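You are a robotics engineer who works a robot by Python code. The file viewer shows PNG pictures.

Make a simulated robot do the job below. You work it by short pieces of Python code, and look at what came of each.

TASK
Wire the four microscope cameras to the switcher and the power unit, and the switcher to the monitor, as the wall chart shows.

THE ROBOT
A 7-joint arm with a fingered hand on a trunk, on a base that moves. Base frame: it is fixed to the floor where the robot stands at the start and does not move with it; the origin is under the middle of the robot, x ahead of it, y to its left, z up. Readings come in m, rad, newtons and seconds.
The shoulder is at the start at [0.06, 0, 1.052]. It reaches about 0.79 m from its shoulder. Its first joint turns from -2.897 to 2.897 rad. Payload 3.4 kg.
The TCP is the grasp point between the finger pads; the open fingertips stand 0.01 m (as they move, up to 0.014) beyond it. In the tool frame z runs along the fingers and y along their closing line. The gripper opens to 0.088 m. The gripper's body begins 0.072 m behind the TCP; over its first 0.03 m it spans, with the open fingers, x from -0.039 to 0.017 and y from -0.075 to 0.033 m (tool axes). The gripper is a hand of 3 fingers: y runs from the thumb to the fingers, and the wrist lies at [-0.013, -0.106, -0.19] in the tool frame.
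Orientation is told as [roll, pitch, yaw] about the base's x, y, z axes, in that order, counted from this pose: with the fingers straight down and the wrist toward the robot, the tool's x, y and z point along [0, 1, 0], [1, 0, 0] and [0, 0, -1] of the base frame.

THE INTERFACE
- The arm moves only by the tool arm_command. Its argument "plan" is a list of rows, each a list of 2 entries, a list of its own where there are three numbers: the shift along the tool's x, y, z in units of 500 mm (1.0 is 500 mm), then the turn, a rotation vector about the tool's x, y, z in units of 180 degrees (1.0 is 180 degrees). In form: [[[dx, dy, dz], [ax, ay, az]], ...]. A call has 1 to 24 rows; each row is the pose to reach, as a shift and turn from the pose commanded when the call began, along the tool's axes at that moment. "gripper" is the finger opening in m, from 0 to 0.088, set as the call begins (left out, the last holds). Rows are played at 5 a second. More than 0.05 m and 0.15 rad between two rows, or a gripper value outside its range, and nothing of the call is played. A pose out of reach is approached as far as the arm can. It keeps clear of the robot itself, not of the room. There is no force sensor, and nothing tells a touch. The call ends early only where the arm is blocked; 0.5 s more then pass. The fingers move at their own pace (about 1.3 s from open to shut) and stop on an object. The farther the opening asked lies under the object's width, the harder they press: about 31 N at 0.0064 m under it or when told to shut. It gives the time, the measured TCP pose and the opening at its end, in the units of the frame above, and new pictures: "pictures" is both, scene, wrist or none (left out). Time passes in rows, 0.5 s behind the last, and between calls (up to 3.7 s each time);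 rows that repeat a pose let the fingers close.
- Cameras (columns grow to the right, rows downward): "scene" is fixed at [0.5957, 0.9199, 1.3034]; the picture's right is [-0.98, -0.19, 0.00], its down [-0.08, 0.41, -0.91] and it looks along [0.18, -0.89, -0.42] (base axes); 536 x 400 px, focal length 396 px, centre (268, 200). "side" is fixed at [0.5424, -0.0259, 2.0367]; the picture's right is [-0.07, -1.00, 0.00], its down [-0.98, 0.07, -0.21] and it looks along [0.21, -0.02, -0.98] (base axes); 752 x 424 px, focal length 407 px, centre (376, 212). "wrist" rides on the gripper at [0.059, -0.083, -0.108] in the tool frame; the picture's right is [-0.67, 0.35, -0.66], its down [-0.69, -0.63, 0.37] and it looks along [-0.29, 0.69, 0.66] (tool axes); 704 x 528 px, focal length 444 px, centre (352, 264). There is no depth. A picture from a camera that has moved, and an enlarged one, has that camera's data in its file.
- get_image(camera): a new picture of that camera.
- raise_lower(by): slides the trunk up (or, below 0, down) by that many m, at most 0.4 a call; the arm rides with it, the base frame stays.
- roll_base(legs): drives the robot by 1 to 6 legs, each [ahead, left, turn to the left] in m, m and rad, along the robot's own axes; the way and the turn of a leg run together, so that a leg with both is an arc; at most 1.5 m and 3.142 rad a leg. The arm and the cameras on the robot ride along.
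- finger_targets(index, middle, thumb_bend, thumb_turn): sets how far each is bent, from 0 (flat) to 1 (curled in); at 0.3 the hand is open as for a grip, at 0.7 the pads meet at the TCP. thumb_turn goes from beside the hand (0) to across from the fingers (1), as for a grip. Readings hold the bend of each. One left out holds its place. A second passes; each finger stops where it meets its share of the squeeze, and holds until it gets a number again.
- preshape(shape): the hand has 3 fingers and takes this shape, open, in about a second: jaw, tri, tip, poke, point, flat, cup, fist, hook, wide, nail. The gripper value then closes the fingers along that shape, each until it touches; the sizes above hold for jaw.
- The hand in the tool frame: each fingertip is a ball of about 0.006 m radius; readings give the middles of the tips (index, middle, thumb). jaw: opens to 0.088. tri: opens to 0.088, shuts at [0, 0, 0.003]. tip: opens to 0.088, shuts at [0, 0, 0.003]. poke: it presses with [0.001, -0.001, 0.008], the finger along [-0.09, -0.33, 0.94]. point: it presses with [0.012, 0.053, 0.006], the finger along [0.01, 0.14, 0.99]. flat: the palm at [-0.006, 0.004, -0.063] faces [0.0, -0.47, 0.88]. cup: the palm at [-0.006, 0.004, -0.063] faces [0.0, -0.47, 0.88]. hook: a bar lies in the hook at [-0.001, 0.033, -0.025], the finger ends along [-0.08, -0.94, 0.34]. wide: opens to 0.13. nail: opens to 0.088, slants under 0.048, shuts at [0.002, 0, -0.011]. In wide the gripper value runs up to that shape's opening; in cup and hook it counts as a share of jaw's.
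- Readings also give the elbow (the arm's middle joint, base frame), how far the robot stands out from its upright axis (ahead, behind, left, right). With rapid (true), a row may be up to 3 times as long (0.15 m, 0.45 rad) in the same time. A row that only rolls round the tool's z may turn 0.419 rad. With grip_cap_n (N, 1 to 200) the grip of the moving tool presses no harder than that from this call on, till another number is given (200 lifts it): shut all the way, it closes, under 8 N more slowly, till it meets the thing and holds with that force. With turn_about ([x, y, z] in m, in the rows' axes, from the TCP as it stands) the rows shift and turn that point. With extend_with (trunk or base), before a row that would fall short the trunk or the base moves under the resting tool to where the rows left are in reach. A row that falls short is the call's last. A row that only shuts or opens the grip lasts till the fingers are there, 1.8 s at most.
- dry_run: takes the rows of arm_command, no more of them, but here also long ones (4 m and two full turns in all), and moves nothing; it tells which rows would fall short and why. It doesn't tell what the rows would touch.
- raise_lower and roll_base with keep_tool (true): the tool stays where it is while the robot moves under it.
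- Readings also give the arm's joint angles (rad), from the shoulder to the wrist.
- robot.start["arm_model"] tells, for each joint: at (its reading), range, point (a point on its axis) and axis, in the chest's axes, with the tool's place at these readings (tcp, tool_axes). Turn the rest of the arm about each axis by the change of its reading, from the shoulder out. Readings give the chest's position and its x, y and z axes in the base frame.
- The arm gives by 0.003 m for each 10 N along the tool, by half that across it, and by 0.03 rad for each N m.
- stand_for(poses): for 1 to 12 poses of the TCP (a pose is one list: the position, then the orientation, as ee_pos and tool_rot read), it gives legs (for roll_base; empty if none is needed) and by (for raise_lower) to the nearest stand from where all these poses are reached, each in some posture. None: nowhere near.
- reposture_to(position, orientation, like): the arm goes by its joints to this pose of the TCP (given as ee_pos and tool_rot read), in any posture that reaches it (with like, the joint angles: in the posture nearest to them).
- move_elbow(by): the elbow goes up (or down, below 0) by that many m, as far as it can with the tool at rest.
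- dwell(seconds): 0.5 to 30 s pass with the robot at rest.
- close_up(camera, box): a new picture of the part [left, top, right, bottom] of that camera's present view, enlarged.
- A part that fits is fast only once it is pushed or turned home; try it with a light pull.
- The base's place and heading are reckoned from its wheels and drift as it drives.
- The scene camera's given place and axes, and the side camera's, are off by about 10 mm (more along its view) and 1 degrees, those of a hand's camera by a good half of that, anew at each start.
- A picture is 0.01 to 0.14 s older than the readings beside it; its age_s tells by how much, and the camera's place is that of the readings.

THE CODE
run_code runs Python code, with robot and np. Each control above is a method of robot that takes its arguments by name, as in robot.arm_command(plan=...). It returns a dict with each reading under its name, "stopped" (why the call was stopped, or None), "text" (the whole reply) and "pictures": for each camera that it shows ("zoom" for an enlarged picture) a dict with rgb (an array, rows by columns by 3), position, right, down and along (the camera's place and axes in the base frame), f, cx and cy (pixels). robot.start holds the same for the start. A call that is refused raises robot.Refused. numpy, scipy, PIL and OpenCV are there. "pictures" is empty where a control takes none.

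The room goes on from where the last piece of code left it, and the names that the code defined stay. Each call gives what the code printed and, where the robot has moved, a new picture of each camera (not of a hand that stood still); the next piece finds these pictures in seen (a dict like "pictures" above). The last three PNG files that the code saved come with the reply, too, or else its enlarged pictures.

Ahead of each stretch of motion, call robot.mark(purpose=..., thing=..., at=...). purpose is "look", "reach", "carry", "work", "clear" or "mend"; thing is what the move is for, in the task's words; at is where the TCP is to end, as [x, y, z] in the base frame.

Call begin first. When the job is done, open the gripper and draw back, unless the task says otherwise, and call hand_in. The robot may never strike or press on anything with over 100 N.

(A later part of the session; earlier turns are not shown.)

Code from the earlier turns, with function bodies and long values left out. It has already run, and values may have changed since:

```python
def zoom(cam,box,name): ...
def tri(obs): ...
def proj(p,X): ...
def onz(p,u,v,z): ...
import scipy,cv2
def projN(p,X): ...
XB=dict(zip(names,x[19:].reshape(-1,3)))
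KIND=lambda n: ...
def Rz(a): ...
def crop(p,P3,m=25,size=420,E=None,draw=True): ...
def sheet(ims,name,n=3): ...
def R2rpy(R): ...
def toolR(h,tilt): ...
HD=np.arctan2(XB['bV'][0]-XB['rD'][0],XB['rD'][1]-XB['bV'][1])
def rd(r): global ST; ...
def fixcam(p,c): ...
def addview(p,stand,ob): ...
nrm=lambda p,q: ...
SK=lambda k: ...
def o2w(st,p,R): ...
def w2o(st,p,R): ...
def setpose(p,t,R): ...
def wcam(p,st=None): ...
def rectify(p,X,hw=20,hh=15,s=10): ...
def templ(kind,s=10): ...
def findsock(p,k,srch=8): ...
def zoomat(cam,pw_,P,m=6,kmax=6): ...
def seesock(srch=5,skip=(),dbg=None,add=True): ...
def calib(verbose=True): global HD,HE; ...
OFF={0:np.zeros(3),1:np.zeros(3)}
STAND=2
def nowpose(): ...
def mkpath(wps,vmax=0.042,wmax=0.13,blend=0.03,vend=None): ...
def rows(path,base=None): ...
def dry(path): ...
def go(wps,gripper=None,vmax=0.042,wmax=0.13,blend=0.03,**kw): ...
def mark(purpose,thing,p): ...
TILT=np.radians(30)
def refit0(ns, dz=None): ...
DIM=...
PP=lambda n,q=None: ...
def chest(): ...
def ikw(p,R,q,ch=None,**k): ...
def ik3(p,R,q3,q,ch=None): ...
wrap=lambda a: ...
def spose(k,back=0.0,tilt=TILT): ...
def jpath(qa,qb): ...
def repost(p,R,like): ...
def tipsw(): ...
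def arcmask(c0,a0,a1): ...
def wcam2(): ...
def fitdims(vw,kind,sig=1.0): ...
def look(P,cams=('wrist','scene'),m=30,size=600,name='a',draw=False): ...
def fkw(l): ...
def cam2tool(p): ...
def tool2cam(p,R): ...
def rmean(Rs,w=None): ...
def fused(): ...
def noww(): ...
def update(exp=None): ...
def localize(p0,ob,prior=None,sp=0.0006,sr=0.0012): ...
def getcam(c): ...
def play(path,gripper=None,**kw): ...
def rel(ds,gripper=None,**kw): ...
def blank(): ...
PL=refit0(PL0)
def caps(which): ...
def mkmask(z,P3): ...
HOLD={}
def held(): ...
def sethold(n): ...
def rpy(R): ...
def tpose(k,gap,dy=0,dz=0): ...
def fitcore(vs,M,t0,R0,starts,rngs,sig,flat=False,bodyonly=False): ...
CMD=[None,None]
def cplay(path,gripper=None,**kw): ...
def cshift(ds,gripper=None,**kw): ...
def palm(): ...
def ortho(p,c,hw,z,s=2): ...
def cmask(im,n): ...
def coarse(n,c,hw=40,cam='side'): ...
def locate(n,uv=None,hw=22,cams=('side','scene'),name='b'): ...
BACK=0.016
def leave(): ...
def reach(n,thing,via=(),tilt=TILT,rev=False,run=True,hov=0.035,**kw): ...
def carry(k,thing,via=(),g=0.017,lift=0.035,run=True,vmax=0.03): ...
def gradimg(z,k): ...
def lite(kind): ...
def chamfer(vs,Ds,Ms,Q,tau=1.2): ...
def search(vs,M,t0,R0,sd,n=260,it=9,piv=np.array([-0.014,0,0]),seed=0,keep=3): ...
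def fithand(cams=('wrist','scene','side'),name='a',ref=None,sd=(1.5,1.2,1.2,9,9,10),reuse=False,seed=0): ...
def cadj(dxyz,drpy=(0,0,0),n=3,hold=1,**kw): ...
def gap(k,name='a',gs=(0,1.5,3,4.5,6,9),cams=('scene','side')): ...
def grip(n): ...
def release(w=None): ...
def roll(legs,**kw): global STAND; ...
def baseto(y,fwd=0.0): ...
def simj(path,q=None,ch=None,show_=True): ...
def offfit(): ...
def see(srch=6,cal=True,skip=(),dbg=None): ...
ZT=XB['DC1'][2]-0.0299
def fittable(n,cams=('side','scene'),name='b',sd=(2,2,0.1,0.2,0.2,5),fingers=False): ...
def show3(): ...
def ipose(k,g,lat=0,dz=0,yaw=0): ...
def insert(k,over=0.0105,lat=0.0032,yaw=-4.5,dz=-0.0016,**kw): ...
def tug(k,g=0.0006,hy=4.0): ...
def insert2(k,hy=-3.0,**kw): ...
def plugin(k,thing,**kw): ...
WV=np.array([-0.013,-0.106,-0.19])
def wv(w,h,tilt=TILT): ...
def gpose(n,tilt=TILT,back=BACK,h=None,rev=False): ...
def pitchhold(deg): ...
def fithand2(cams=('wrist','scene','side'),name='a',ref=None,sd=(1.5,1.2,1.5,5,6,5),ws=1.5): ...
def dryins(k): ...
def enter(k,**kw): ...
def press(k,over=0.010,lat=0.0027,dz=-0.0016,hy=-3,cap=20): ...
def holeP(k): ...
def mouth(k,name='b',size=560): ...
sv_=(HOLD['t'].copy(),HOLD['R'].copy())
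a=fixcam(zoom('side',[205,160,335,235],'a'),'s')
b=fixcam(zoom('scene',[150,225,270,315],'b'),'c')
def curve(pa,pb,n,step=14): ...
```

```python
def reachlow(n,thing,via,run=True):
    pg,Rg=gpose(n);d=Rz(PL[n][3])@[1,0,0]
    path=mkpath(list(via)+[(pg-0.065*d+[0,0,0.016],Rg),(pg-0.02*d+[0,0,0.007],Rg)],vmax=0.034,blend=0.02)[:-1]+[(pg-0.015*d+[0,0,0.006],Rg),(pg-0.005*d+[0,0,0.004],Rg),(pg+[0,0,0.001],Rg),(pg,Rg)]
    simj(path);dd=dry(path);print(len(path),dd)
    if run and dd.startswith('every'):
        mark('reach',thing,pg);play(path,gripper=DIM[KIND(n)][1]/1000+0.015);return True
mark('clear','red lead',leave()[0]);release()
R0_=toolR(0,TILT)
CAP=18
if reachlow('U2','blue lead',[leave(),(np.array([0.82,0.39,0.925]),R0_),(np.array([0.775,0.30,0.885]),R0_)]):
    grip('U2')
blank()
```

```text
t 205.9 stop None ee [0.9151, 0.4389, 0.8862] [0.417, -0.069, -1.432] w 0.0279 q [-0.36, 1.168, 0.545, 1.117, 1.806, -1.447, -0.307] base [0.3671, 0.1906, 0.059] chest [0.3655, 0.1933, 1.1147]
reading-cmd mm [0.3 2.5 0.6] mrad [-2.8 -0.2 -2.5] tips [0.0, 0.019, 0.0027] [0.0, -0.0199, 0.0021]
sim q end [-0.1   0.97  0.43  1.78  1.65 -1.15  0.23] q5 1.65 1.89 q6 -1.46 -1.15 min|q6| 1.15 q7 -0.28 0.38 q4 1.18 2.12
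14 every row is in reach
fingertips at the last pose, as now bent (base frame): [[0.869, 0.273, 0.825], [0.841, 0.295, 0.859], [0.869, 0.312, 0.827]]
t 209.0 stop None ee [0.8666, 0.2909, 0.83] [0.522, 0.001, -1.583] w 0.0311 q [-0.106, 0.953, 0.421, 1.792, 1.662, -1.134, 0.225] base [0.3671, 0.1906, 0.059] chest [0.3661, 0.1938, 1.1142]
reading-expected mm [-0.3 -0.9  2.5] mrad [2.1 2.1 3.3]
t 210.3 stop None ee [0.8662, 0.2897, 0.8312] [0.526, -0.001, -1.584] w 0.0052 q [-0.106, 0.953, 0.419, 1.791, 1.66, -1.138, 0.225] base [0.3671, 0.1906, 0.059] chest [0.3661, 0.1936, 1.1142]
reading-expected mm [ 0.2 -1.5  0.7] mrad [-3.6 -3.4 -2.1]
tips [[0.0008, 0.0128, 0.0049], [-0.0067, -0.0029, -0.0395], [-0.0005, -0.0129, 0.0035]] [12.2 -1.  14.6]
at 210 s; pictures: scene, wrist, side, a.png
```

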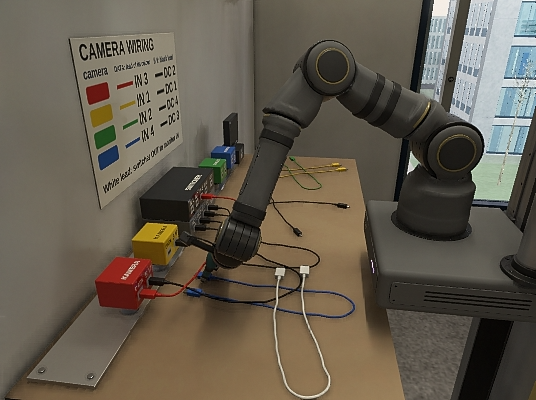

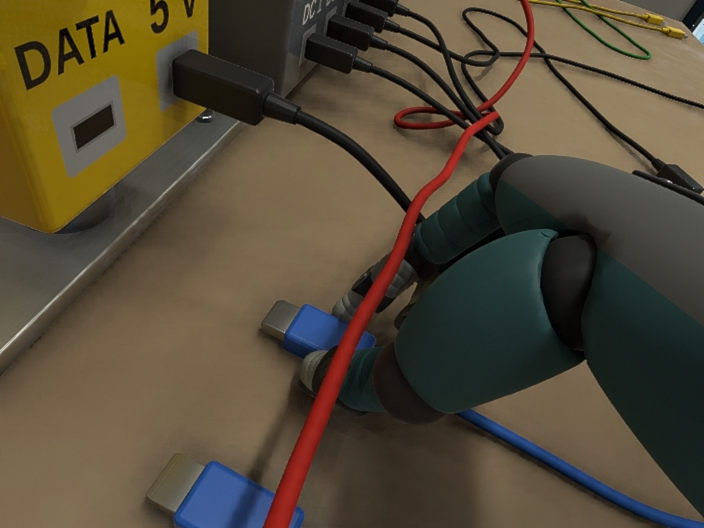

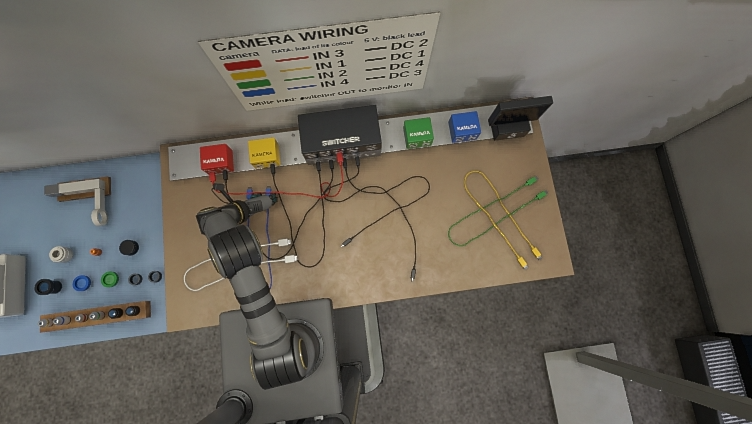

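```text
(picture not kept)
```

```python
def carry2(k,thing,wps,g=0.016,vmax=0.03,run=True,wmax=0.13):
    pt,Rt=tpose(k,g);path=mkpath(list(wps)+[(pt+Rz(HD)@[-0.018,0,0.002],Rt),(pt,Rt)],vmax=vmax,blend=0.022,wmax=wmax);simj(path);d=dry(path);print(len(path),d[:200])
    if run and d.startswith('every'):
        mark('carry',thing,tpose(k,0)[0]);play(path);return True
T_=lambda x,y,z,h:(np.array([x,y,z]),toolR(h,TILT))
HOLD['R']=toolR(0,TILT).T
if carry2('IN4','blue lead to IN 4',[T_(0.845,0.284,0.839,0),T_(0.79,0.272,0.845,-0.1),T_(0.765,0.2,0.862,-0.5),T_(0.76,0.05,0.868,-0.7),T_(0.79,-0.035,0.885,-0.4),T_(0.86,-0.005,0.915,0.0)]):
    see();fithand2(ref='IN4',sd=(1.5,1.5,1.5,7,12,8))
```

```text
sim q end [ 0.43  0.67  0.18  1.86  1.42 -0.57 -0.19] q5 1.31 1.95 q6 -1.21 -0.56 min|q6| 0.56 q7 -0.19 0.47 q4 1.86 2.16
21 every row is in reach
fingertips at the last pose, as now bent (base frame): [[0.931, 0.005, 0.903], [0.901, 0.019, 0.938], [0.928, 0.031, 0.905]]
t 215.1 stop None ee [0.9276, 0.0175, 0.9061] [0.521, -0.001, -1.5] w 0.0052 q [0.414, 0.679, 0.166, 1.847, 1.433, -0.567, -0.197] base [0.3671, 0.1906, 0.059] chest [0.3657, 0.1937, 1.1133]
reading-expected mm [ 0.9 -0.2 -3.8] mrad [-0.5  3.9 -0.7]
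IN4(-3.8,-3.7|0.95,1.08)
OFF [ -9.3  -7.4 -12.9] chi2 1/4
loc d [ 0.58 -0.46  0.51  0.   -0.09 -0.08] chi2 1.3/2
scores [(594, [-2.0, -8.0, 4.0]), (574, [-0.0, -8.0, 5.0])]
fit dx [ 0.44 -0.72 -0.63 -1.26 -7.41  4.5 ] sd [0.07 0.27 0.38 1.76 0.78 0.51] med [('wrist', 180, 0.04)]
scores [1112, 1110, 1104] hand shift [ 0.01 -0.2  -0.08] med [('wrist', 180, 0.04), ('scene', 78, 0.08), ('side', 59, 0.13)]
in hand [13.1 -1.5 13.6] plug rpy [-0.8 -7.2  4.5]
front rel socket (in,left,up) mm [-15.5   -1.09  -2.2 ] tip [-6.3  -0.37 -1.04]
at 215 s; pictures: scene, wrist, side, a.png
```

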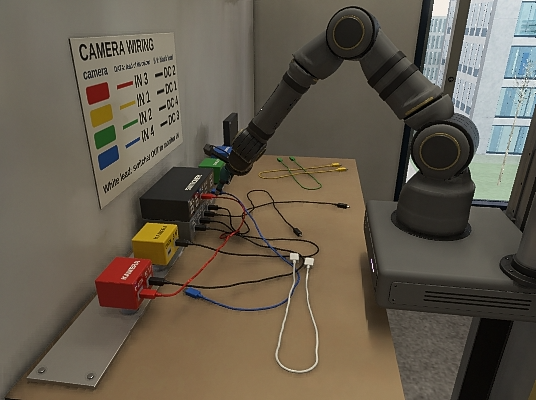

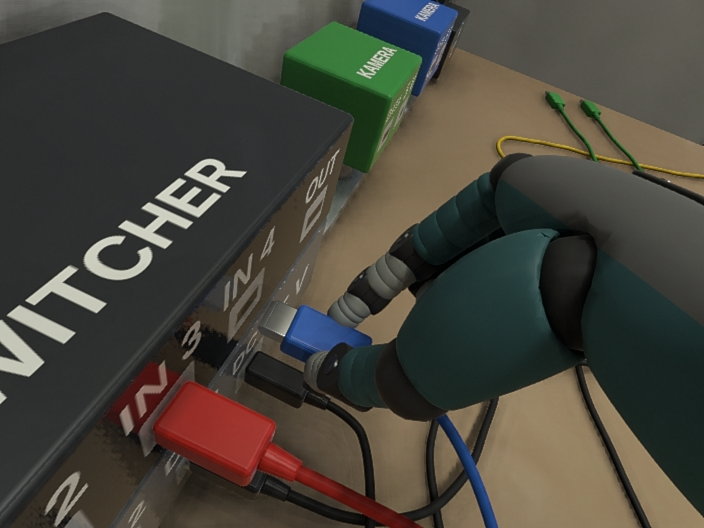

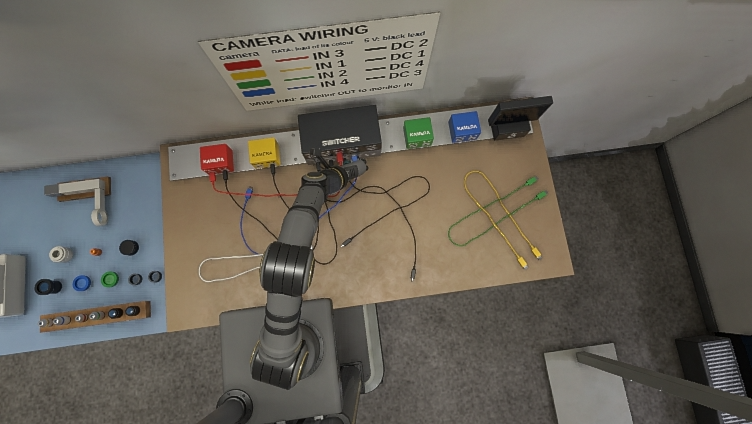

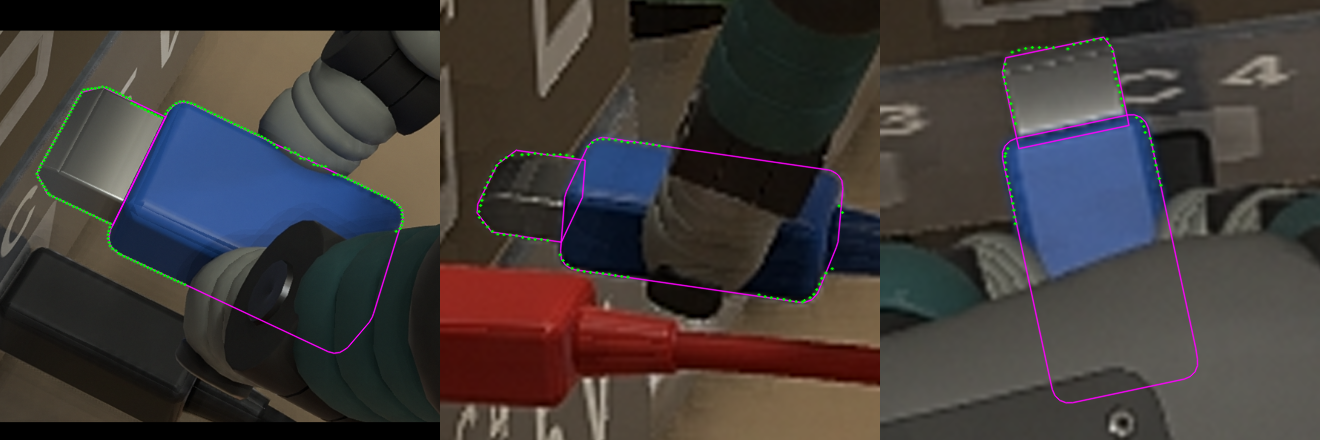

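```python
import inspect
print(dryins('IN4'))
plugin('IN4','blue lead into IN 4',dz=-0.002)
```

```text
every row is in reach
fingertips at the last pose, as now bent (base frame): [[0.956, 0.014, 0.906], [0.928, 0.028, 0.952], [0.954, 0.038, 0.907]]
t 217.8 stop None ee [0.9493, 0.0215, 0.9117] [0.396, -0.002, -1.58] w 0.0047 q [0.401, 0.78, 0.237, 1.606, 1.805, -0.749, -0.593] base [0.3671, 0.1906, 0.059] chest [0.3659, 0.1921, 1.1146]
reading-cmd mm [-5.3 -1.3  2.1] mrad [-4.5 -1.6 -2.7] tips [0.0007, 0.0093, 0.0035] [-0.005, -0.0078, 0.0019]
GAP IN4 1.10 [-0.  0.] rpy [ 1.6 -0.6  5.2] alts [(361, np.float64(1.1)), (355, np.float64(1.0)), (330, np.float64(1.5)), (328, np.float64(1.5)), (324, np.float64(1.6)), (267, np.float64(0.9))] in hand [ 7.4  0.7 11.5] was [13.1 -1.5 13.6]
t 218.6 stop None ee [0.9507, 0.0241, 0.9114] [0.394, -0.002, -1.58] w 0.0046 q [0.4, 0.785, 0.241, 1.595, 1.81, -0.754, -0.599] base [0.3671, 0.1906, 0.059] chest [0.3638, 0.193, 1.1155]
reading-cmd mm [-6.6  0.   2.4] mrad [-4.4 -0.4 -2.1] tips [0.0, 0.0101, 0.0043] [-0.0026, -0.0092, 0.0018]
GAP IN4 -0.11 [-0. -0.] rpy [1.  0.  0.1] alts [(351, np.float64(-0.1)), (296, np.float64(-0.5)), (263, np.float64(-0.4)), (242, np.float64(0.8)), (242, np.float64(4.6)), (212, np.float64(1.3))] in hand [ 7.2  2.  11.3] was [13.1 -1.5 13.6]
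t 219.8 stop None ee [0.9445, 0.0227, 0.9095] [0.395, 0.003, -1.425] w 0.0044 q [0.442, 0.721, 0.223, 1.705, 1.7, -0.599, -0.618] base [0.3673, 0.1907, 0.06] chest [0.3673, 0.1938, 1.1158]
reading-cmd mm [ 1.2  2.6 -1. ] mrad [ 0.7 -1.3  0.8] tips [0.001, 0.0088, 0.0042] [0.0034, -0.0096, 0.0026]
GAP IN4 -0.16 [-0.1  0.2] rpy [ 1.6 -0.1  0.2] alts [(381, np.float64(-0.2)), (217, np.float64(-0.1)), (217, np.float64(-0.1)), (207, np.float64(1.0)), (199, np.float64(0.0)), (193, np.float64(0.4))] in hand [12.9  3.6 12.3] was [13.1 -1.5 13.6]
DONE IN4
at 220 s; pictures: scene, wrist, side, a.png
```

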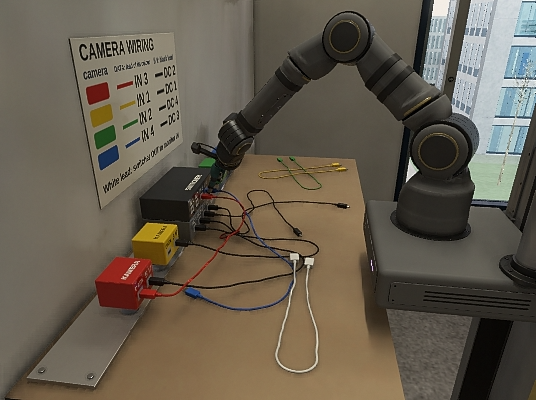

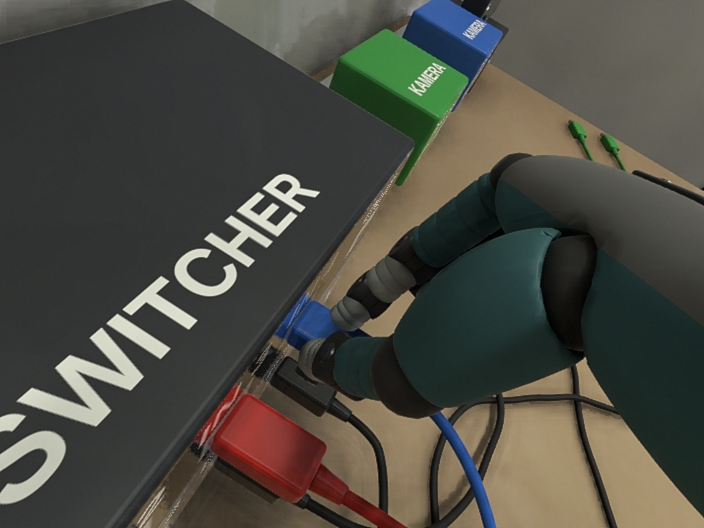

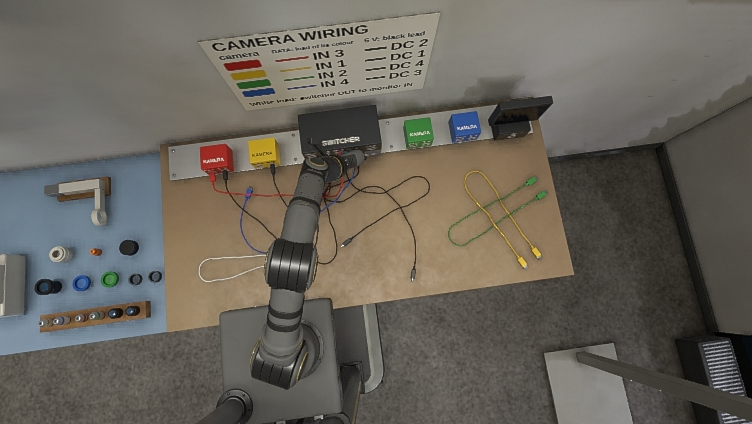

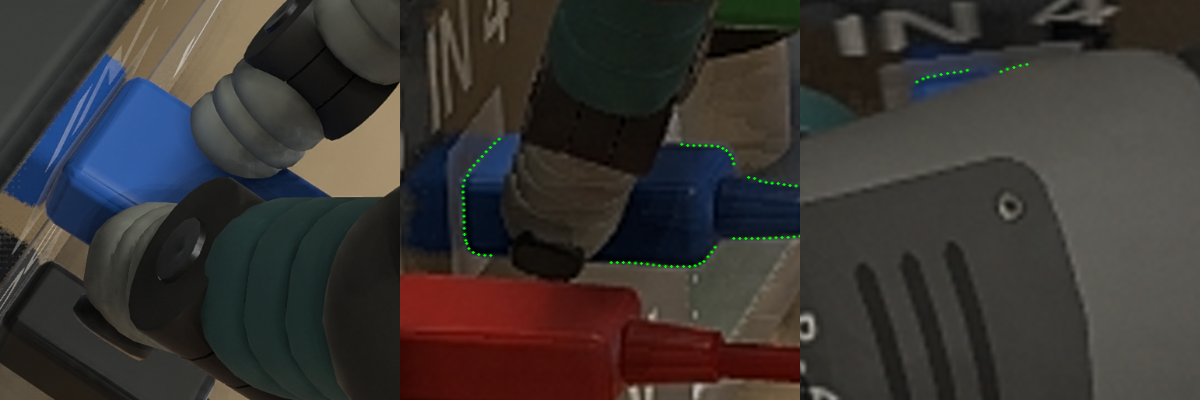

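```python
print(PL.keys(), PL['U1'])
locate('U1',uv=(248,194))
zoom('scene',[130,190,350,380],'c')
zoom('side',[190,150,400,300],'d')
```

```text
dict_keys(['A1', 'A2', 'U1', 'U2', 'B1', 'B2', 'W1', 'W2', 'C1', 'C2', 'D1', 'D2', 'R1', 'R2', 'G1', 'G2', 'Y1', 'Y2']) [ 0.8806  0.3381  0.8236 -0.0612]
coarse U1 0.79 [ 0.8828  0.3376  0.8234 -0.3142] -18.0
scores [(1209, [0.0, 0.0, -2.0]), (1208, [0.0, 0.0, -2.0]), (891, [0.0, -0.0, -1.0])]
fit dx [-0.03 -0.39  0.12  0.08  0.06 -2.5 ] sd [0.08 0.05 0.06 0.33 0.16 0.16] med [('side', 124, 0.1), ('scene', 194, 0.08)]
U1 [ 0.8825  0.3366  0.8236 -0.3578] heading -20.5 [  0.1   0.1 -24.1]
at 220 s; pictures: b.png, c.png, d.png
```

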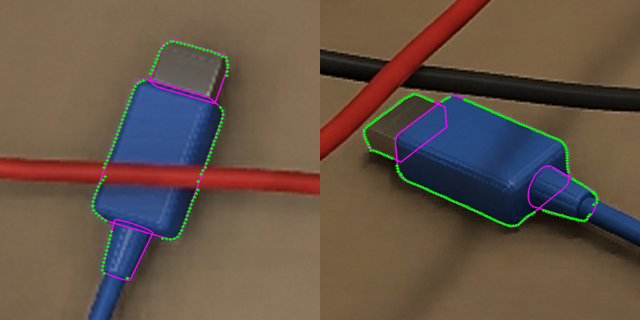

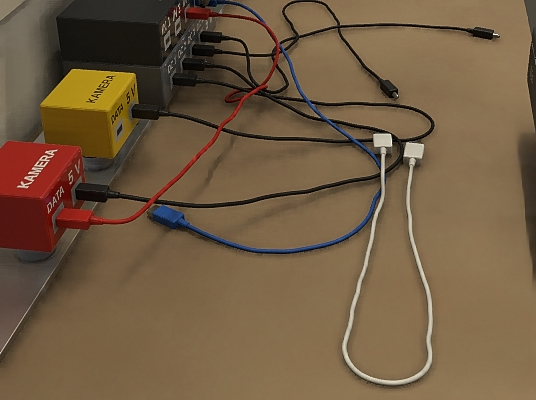

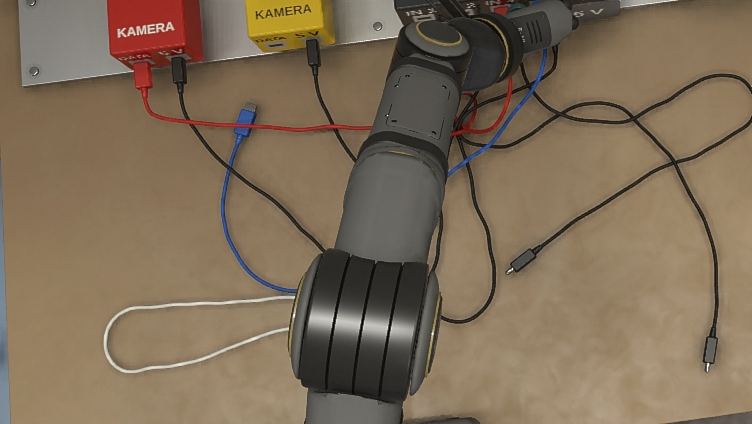

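```python
zoom('scene',[255,235,325,287],'b')
zoom('scene',[180,270,250,322],'c')
zoom('side',[225,185,285,235],'d')
```

```text
at 220 s; pictures: b.png, c.png, d.png
```

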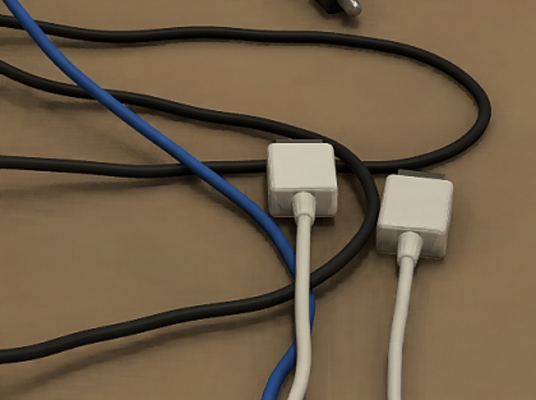

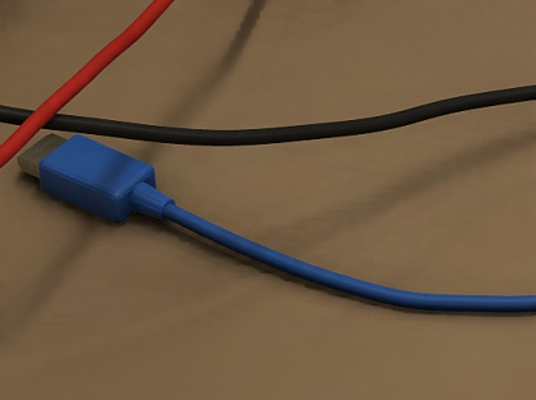

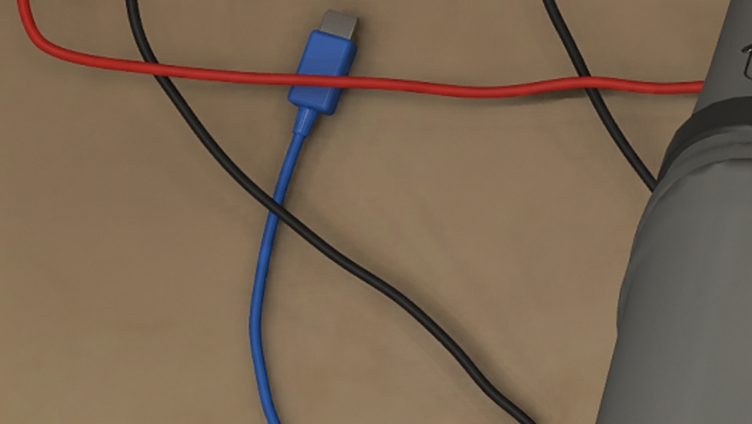

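```python
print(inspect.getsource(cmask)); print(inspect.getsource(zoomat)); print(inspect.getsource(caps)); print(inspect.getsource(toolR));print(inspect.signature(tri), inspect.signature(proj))
pa=fixcam(zoom('side',[215,175,305,255],'b'),'s'); pb=fixcam(zoom('scene',[140,240,300,330],'c'),'c')
print(curve(pa,pb,'R',step=60).round(3))
print(curve(pa,pb,'A',step=24).round(3))
```

```text
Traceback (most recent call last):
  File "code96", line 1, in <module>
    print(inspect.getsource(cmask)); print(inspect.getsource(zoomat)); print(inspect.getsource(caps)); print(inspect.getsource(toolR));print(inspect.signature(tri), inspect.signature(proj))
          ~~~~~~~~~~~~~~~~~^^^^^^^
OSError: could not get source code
at 220 s; pictures: none, as the robot has not moved
```

```python
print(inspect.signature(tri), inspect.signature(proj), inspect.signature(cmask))
pa=fixcam(zoom('side',[215,175,305,255],'b'),'s'); pb=fixcam(zoom('scene',[140,240,300,330],'c'),'c')
print(curve(pa,pb,'R',step=60).round(3))
try: print(curve(pa,pb,'A',step=24).round(3))
except Exception as e: print(e)
print(toolR(0,TILT).round(3),WV,BACK,TILT)
```

```text
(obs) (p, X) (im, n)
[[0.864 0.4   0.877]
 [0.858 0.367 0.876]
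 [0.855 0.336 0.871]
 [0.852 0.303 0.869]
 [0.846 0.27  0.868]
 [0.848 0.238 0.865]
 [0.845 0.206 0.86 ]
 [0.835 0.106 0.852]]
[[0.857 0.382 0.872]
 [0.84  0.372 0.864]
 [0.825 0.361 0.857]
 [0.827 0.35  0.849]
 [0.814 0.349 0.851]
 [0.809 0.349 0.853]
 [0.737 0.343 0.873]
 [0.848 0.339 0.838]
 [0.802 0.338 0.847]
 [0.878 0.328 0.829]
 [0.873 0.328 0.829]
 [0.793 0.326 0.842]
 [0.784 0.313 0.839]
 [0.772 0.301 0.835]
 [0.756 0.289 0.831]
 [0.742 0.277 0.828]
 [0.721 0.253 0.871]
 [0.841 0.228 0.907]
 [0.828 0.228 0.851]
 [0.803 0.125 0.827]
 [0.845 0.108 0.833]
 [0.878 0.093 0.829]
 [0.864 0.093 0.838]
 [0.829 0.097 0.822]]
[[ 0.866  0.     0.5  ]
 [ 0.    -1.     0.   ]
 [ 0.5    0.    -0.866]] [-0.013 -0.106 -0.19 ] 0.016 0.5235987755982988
at 220 s; pictures: b.png, c.png
```

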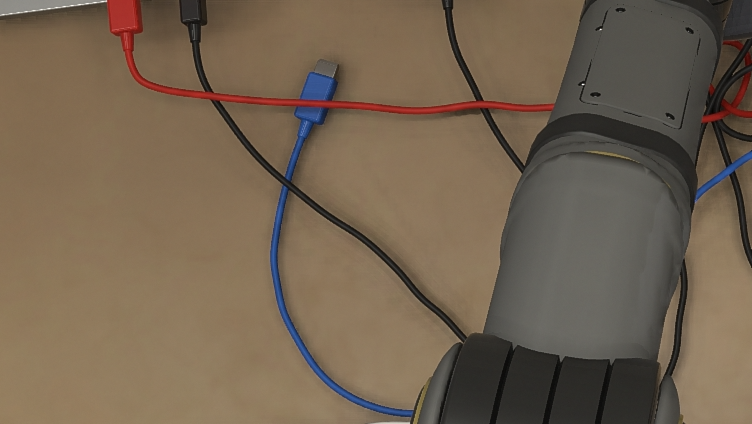

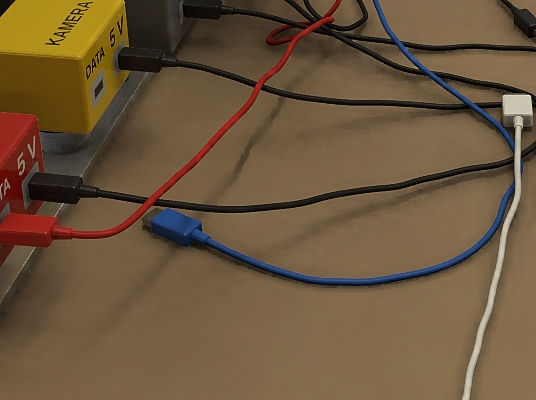

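```python
n='U1';pg,Rg=gpose(n);a=PL[n][3];print(pg)
mark('clear','blue lead at IN 4',leave()[0]);release()
wps=[leave(),T_(0.86,0.08,0.945,0.0),T_(0.815,0.26,0.915,-0.25),(np.array([0.815,0.303,0.858]),Rg),(pg+[-0.024,-0.010,0.016],Rg),(pg+[-0.008,0.0,0.010],Rg)]
path=mkpath(wps,vmax=0.034,blend=0.02)+[(pg+[-0.003,0.0005,0.004],Rg),(pg,Rg)]
simj(path);d=dry(path);print(len(path),d[:100])
if d.startswith('every'):
    mark('reach','blue lead, free plug',pg);play(path,gripper=0.029)
    zoom('scene',[150,250,250,325],'c');print(noww()[0]-pg)
```

```text
[0.8653 0.3414 0.8274]
t 221.7 stop None ee [0.944, 0.0211, 0.9119] [0.395, 0.003, -1.43] w 0.0262 q [0.445, 0.717, 0.222, 1.709, 1.702, -0.599, -0.62] base [0.3671, 0.1906, 0.059] chest [0.3663, 0.1942, 1.1141]
reading-cmd mm [-0.5  1.   1. ] mrad [ 0.9 -0.8 -3.6] tips [0.0004, 0.0193, 0.0043] [0.0002, -0.0204, 0.002]
sim q end [-0.3   1.17  0.42  1.32  1.99 -1.41  0.21] q5 1.58 2.0 q6 -1.41 -0.59 min|q6| 0.59 q7 -0.62 0.33 q4 1.32 2.16
17 every row is in reach
fingertips at the last pose, as now bent (base frame): [[0.864, 0.331, 0.824],
t 225.6 stop None ee [0.8665, 0.3502, 0.8303] [0.524, -0.001, -1.911] w 0.0282 q [-0.288, 1.159, 0.44, 1.342, 1.977, -1.417, 0.218] base [0.3671, 0.1906, 0.059] chest [0.3648, 0.1938, 1.1155]
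reading-expected mm [-2.9  1.3  2.4] mrad [-2.4 -0.3  5.6]
[-0.003   0.0011  0.0024]
at 226 s; pictures: scene, wrist, side, c.png
```

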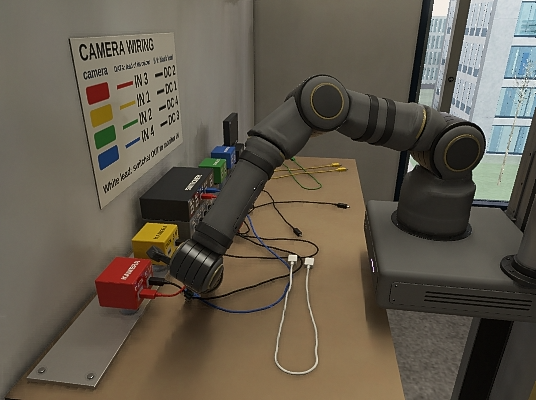

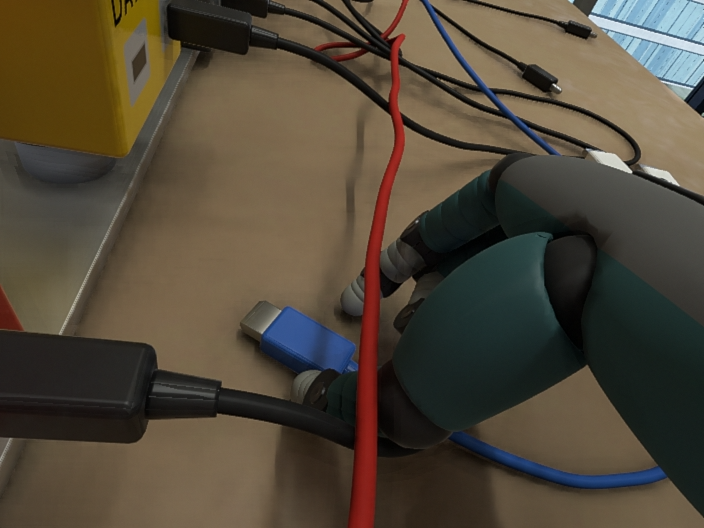

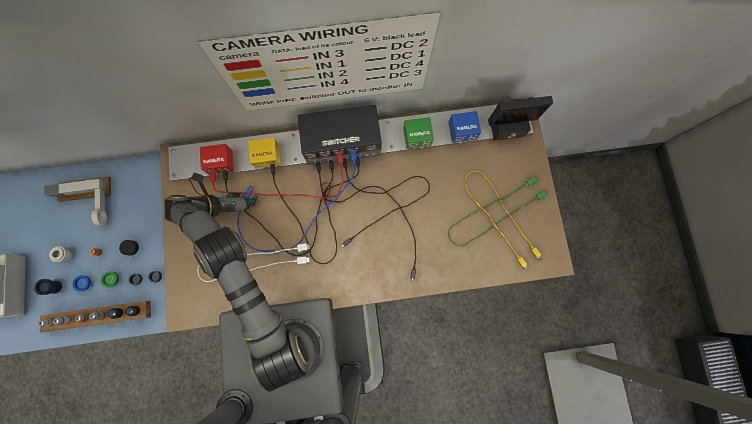

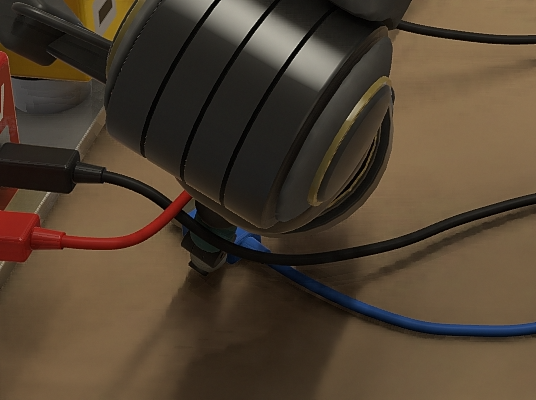

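```python
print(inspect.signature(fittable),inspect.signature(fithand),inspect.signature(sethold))
sethold('U1');print((HOLD['t']*1000).round(1))
fithand(cams=('wrist','side'))
print(tipsw())
```

```text
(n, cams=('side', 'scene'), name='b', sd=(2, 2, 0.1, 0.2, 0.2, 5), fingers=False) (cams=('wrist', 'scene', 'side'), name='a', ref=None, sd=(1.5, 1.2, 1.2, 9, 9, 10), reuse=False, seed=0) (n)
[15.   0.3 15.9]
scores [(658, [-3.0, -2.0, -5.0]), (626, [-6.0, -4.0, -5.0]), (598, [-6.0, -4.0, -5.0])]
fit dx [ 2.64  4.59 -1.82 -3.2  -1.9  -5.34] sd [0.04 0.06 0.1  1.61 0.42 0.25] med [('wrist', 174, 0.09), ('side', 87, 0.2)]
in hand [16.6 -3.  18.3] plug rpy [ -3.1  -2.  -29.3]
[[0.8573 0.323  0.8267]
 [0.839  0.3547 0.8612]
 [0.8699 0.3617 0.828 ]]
at 226 s; pictures: a.png
```

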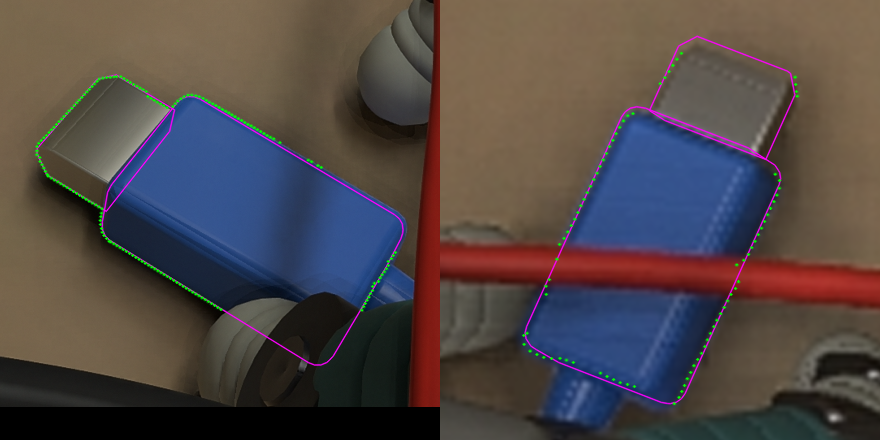

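```python
zoom('side',[215,175,305,255],'b');zoom('wrist',[200,250,570,528],'c');zoom('scene',[160,270,220,315],'d')
```

```text
at 226 s; pictures: b.png, c.png, d.png
```

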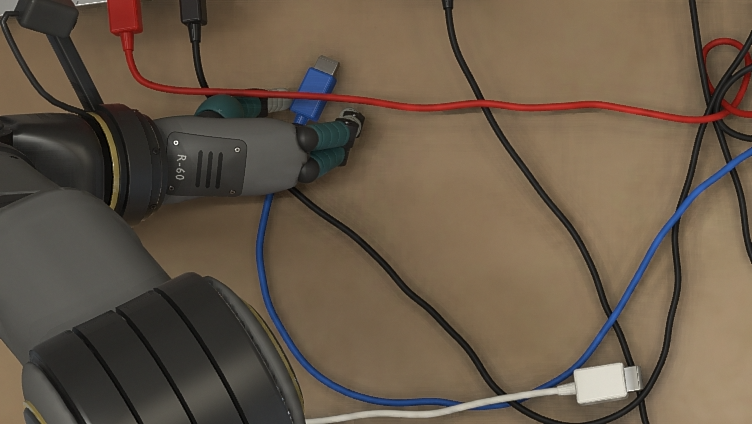

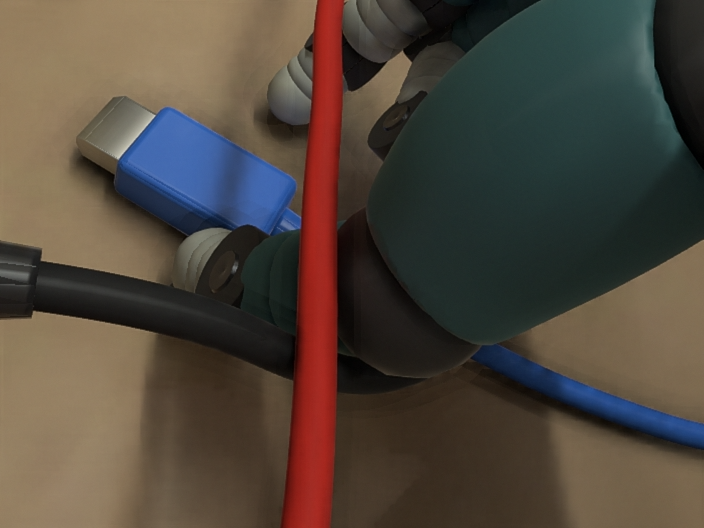

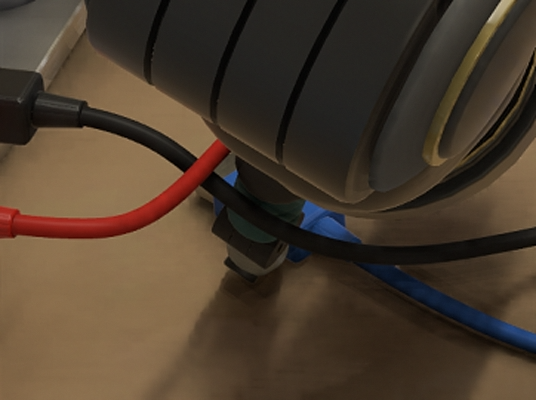

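```python
print(CMD[0]-pg)
d=Rz(PL['U1'][3])@[0.004,0.001,-0.002]
cplay([(CMD[0]+0.6*d,CMD[1]),(CMD[0]+d,CMD[1])]);update()
p,R=noww();PL['U1'][3]=np.radians(-21)
grip('U1');HOLD['R']=toolR(0,TILT).T;HOLD['t']=np.array([0.0145,-0.001,0.013])
fithand(cams=('wrist','side'),sd=(2,1.2,2,7,8,8))
```

```text
[ 0.0698 -0.3304  0.0835]
t 226.6 stop None ee [0.8705, 0.3491, 0.8308] [0.527, 0.006, -1.907] w 0.0299 q [-0.279, 1.159, 0.438, 1.339, 1.972, -1.405, 0.211] base [0.3671, 0.1907, 0.059] chest [0.3645, 0.1939, 1.1154]
reading-cmd mm [-53.  334.4 -78.6] mrad [ -19.3 -132.5 -480.4] tips [-0.0002, 0.0192, 0.0033] [0.0011, -0.0205, 0.0021]
t 227.7 stop None ee [0.8721, 0.3488, 0.8282] [0.526, 0.002, -1.908] w 0.0175 q [-0.283, 1.168, 0.436, 1.325, 1.972, -1.41, 0.208] base [0.3671, 0.1906, 0.059] chest [0.3653, 0.1941, 1.1154]
reading-expected mm [ 1.8 -0.7 -1.8] mrad [-4.   1.5 -1.9]
tips [[0.0029, 0.0119, 0.0019], [-0.0068, -0.0027, -0.048], [0.002, -0.0112, 0.0008]] [11. -1. 12.]
scores [(616, [-3.0, -1.0, -4.0]), (615, [-3.0, -1.0, -4.0]), (611, [-3.0, -1.0, -4.0])]
fit dx [ 1.06 -2.73 -1.88 -3.5  -0.71 -4.43] sd [0.06 0.08 0.13 1.31 0.53 0.3 ] med [('wrist', 146, 0.05), ('side', 72, 0.22)]
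in hand [14.5  2.8 15. ] plug rpy [ -3.3  -1.  -28. ]
at 228 s; pictures: scene, wrist, side, a.png
```

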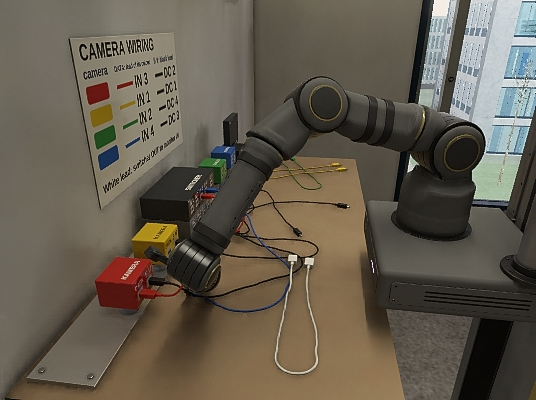

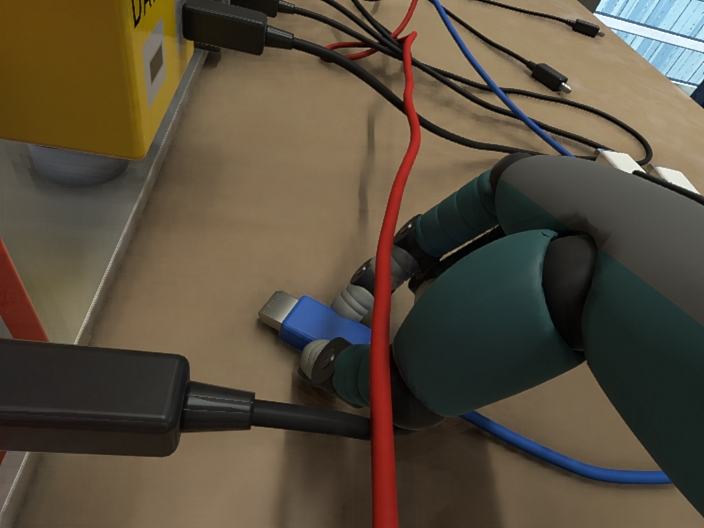

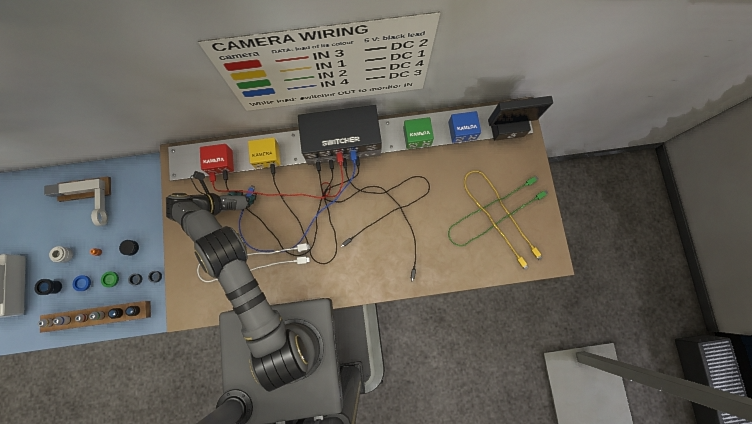

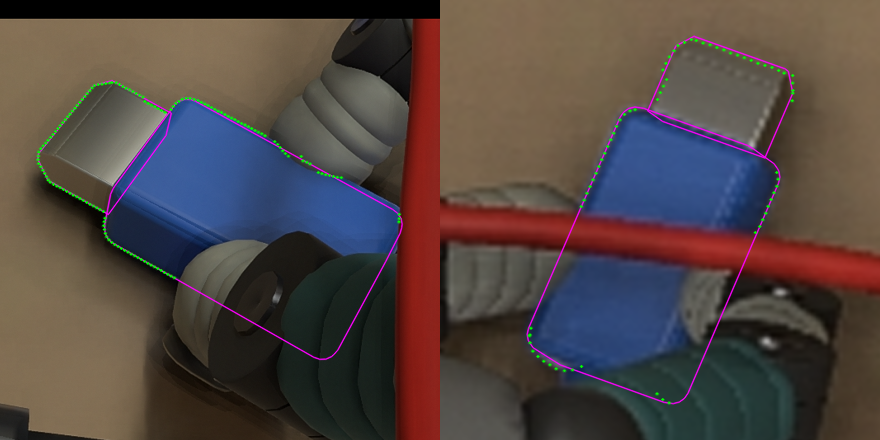

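```python
update();p,R=noww();print(p)
wps=[(p+[-0.017,-0.018,0.006],R),T_(0.815,0.285,0.843,-0.40),T_(0.795,0.26,0.882,-0.45),T_(0.785,0.18,0.898,-0.5),T_(0.785,0.02,0.902,-0.3)]
path=mkpath(wps,vmax=0.026,blend=0.018);simj(path);d=dry(path);print(len(path),d[:100])
if d.startswith('every'):
    mark('carry','blue lead to the blue camera DATA',tpose('bD',0)[0]);play(path)
    zoom('scene',[130,170,350,335],'c');zoom('side',[190,150,400,300],'d')
```

```text
[0.8673 0.3405 0.8285]
sim q end [ 0.37  0.47  0.18  2.28  1.52 -0.78  0.2 ] q5 1.52 2.04 q6 -1.39 -0.78 min|q6| 0.78 q7 0.2 0.37 q4 1.4 2.28
16 every row is in reach
fingertips at the last pose, as now bent (base frame): [[0.793, 0.014, 0.899],
t 231.5 stop None ee [0.7919, 0.0261, 0.8981] [0.522, 0.0, -1.866] w 0.016 q [0.353, 0.475, 0.157, 2.279, 1.522, -0.778, 0.201] base [0.3671, 0.1906, 0.059] chest [0.3663, 0.1938, 1.1137]
reading-expected mm [-1.8 -1.2 -3.4] mrad [ 1.1  2.6 -8.4]
at 231 s; pictures: scene, wrist, side, c.png, d.png
```

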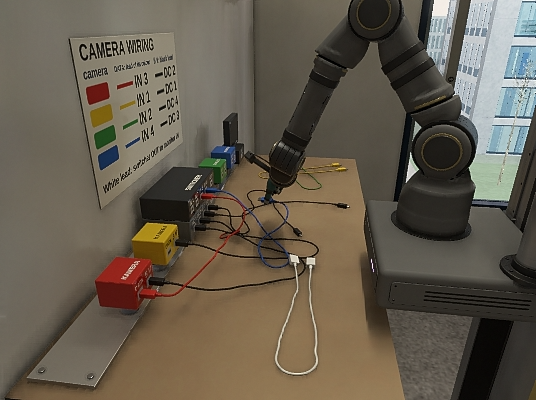

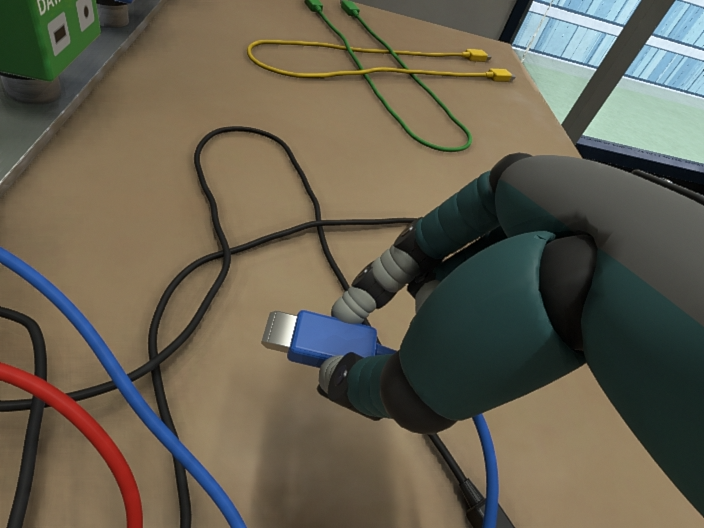

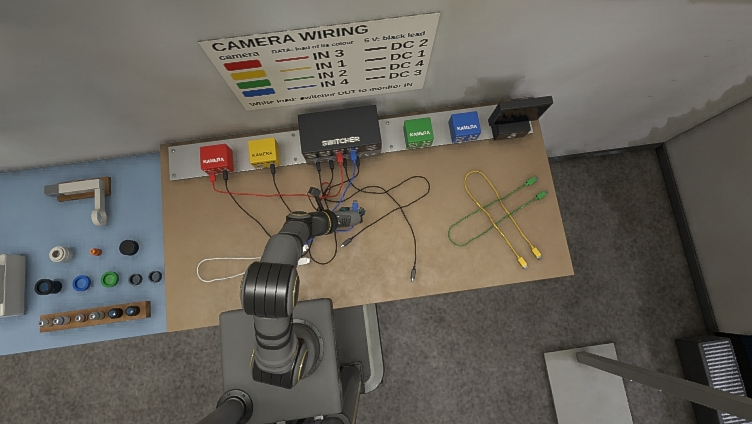

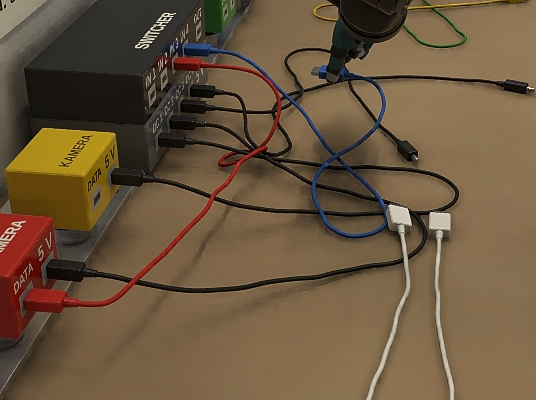

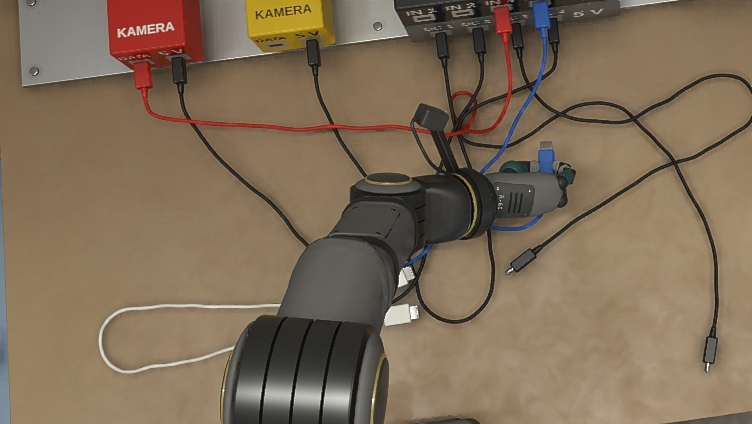

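```python
fithand(sd=(2,1.5,2,8,12,14))
print(baseto(-0.14,-0.02), chest()[0])
```

```text
scores [(1113, [-3.0, -2.0, 19.0]), (1111, [-2.0, -2.0, 19.0]), (1101, [-2.0, -3.0, 19.0])]
fit dx [-3.6   0.79 -1.   -1.81 -3.1  19.88] sd [0.04 0.09 0.13 1.07 0.47 0.28] med [('wrist', 202, 0.08), ('scene', 67, 0.16), ('side', 59, 0.42)]
in hand [10.7 -3.  13.6] plug rpy [-5.8 -2.2 -5.6]
[[-0.0508, -0.331, 0.0]] [0.3595 0.1919 1.1137]
at 231 s; pictures: a.png
```

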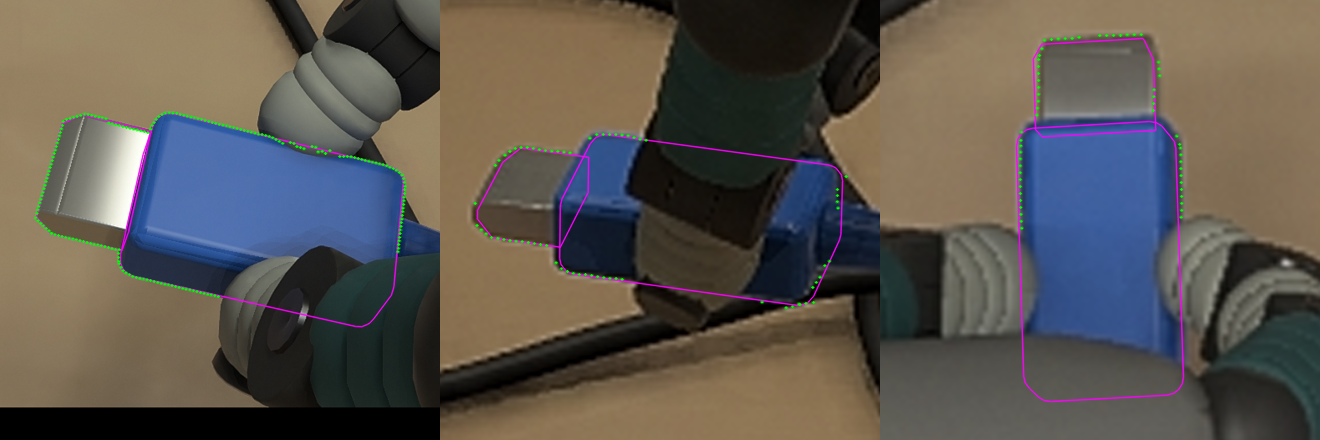

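```python
mark('carry','blue lead to the blue camera DATA',tpose('bD',0)[0])
r=roll(baseto(-0.14,-0.02));print(noww()[0]);print(r['stopped'])
zoom('side',[280,120,560,290],'d')
try: see(12);print(noww()[0],OFF[STAND])
except Exception as e: print('see',e)
```

```text
t 233.9 stop None ee [0.7654, -0.3138, 0.8993] [0.521, 0.001, -1.864] w 0.016 q [0.351, 0.476, 0.157, 2.278, 1.522, -0.778, 0.199] base [0.34, -0.1486, 0.069] chest [0.3388, -0.1477, 1.1145]
[ 0.7517 -0.3202  0.8987]
None

[ 0.7517 -0.3202  0.8987] [-0.0093 -0.0074 -0.0129]
at 235 s; pictures: scene, wrist, side, d.png
```

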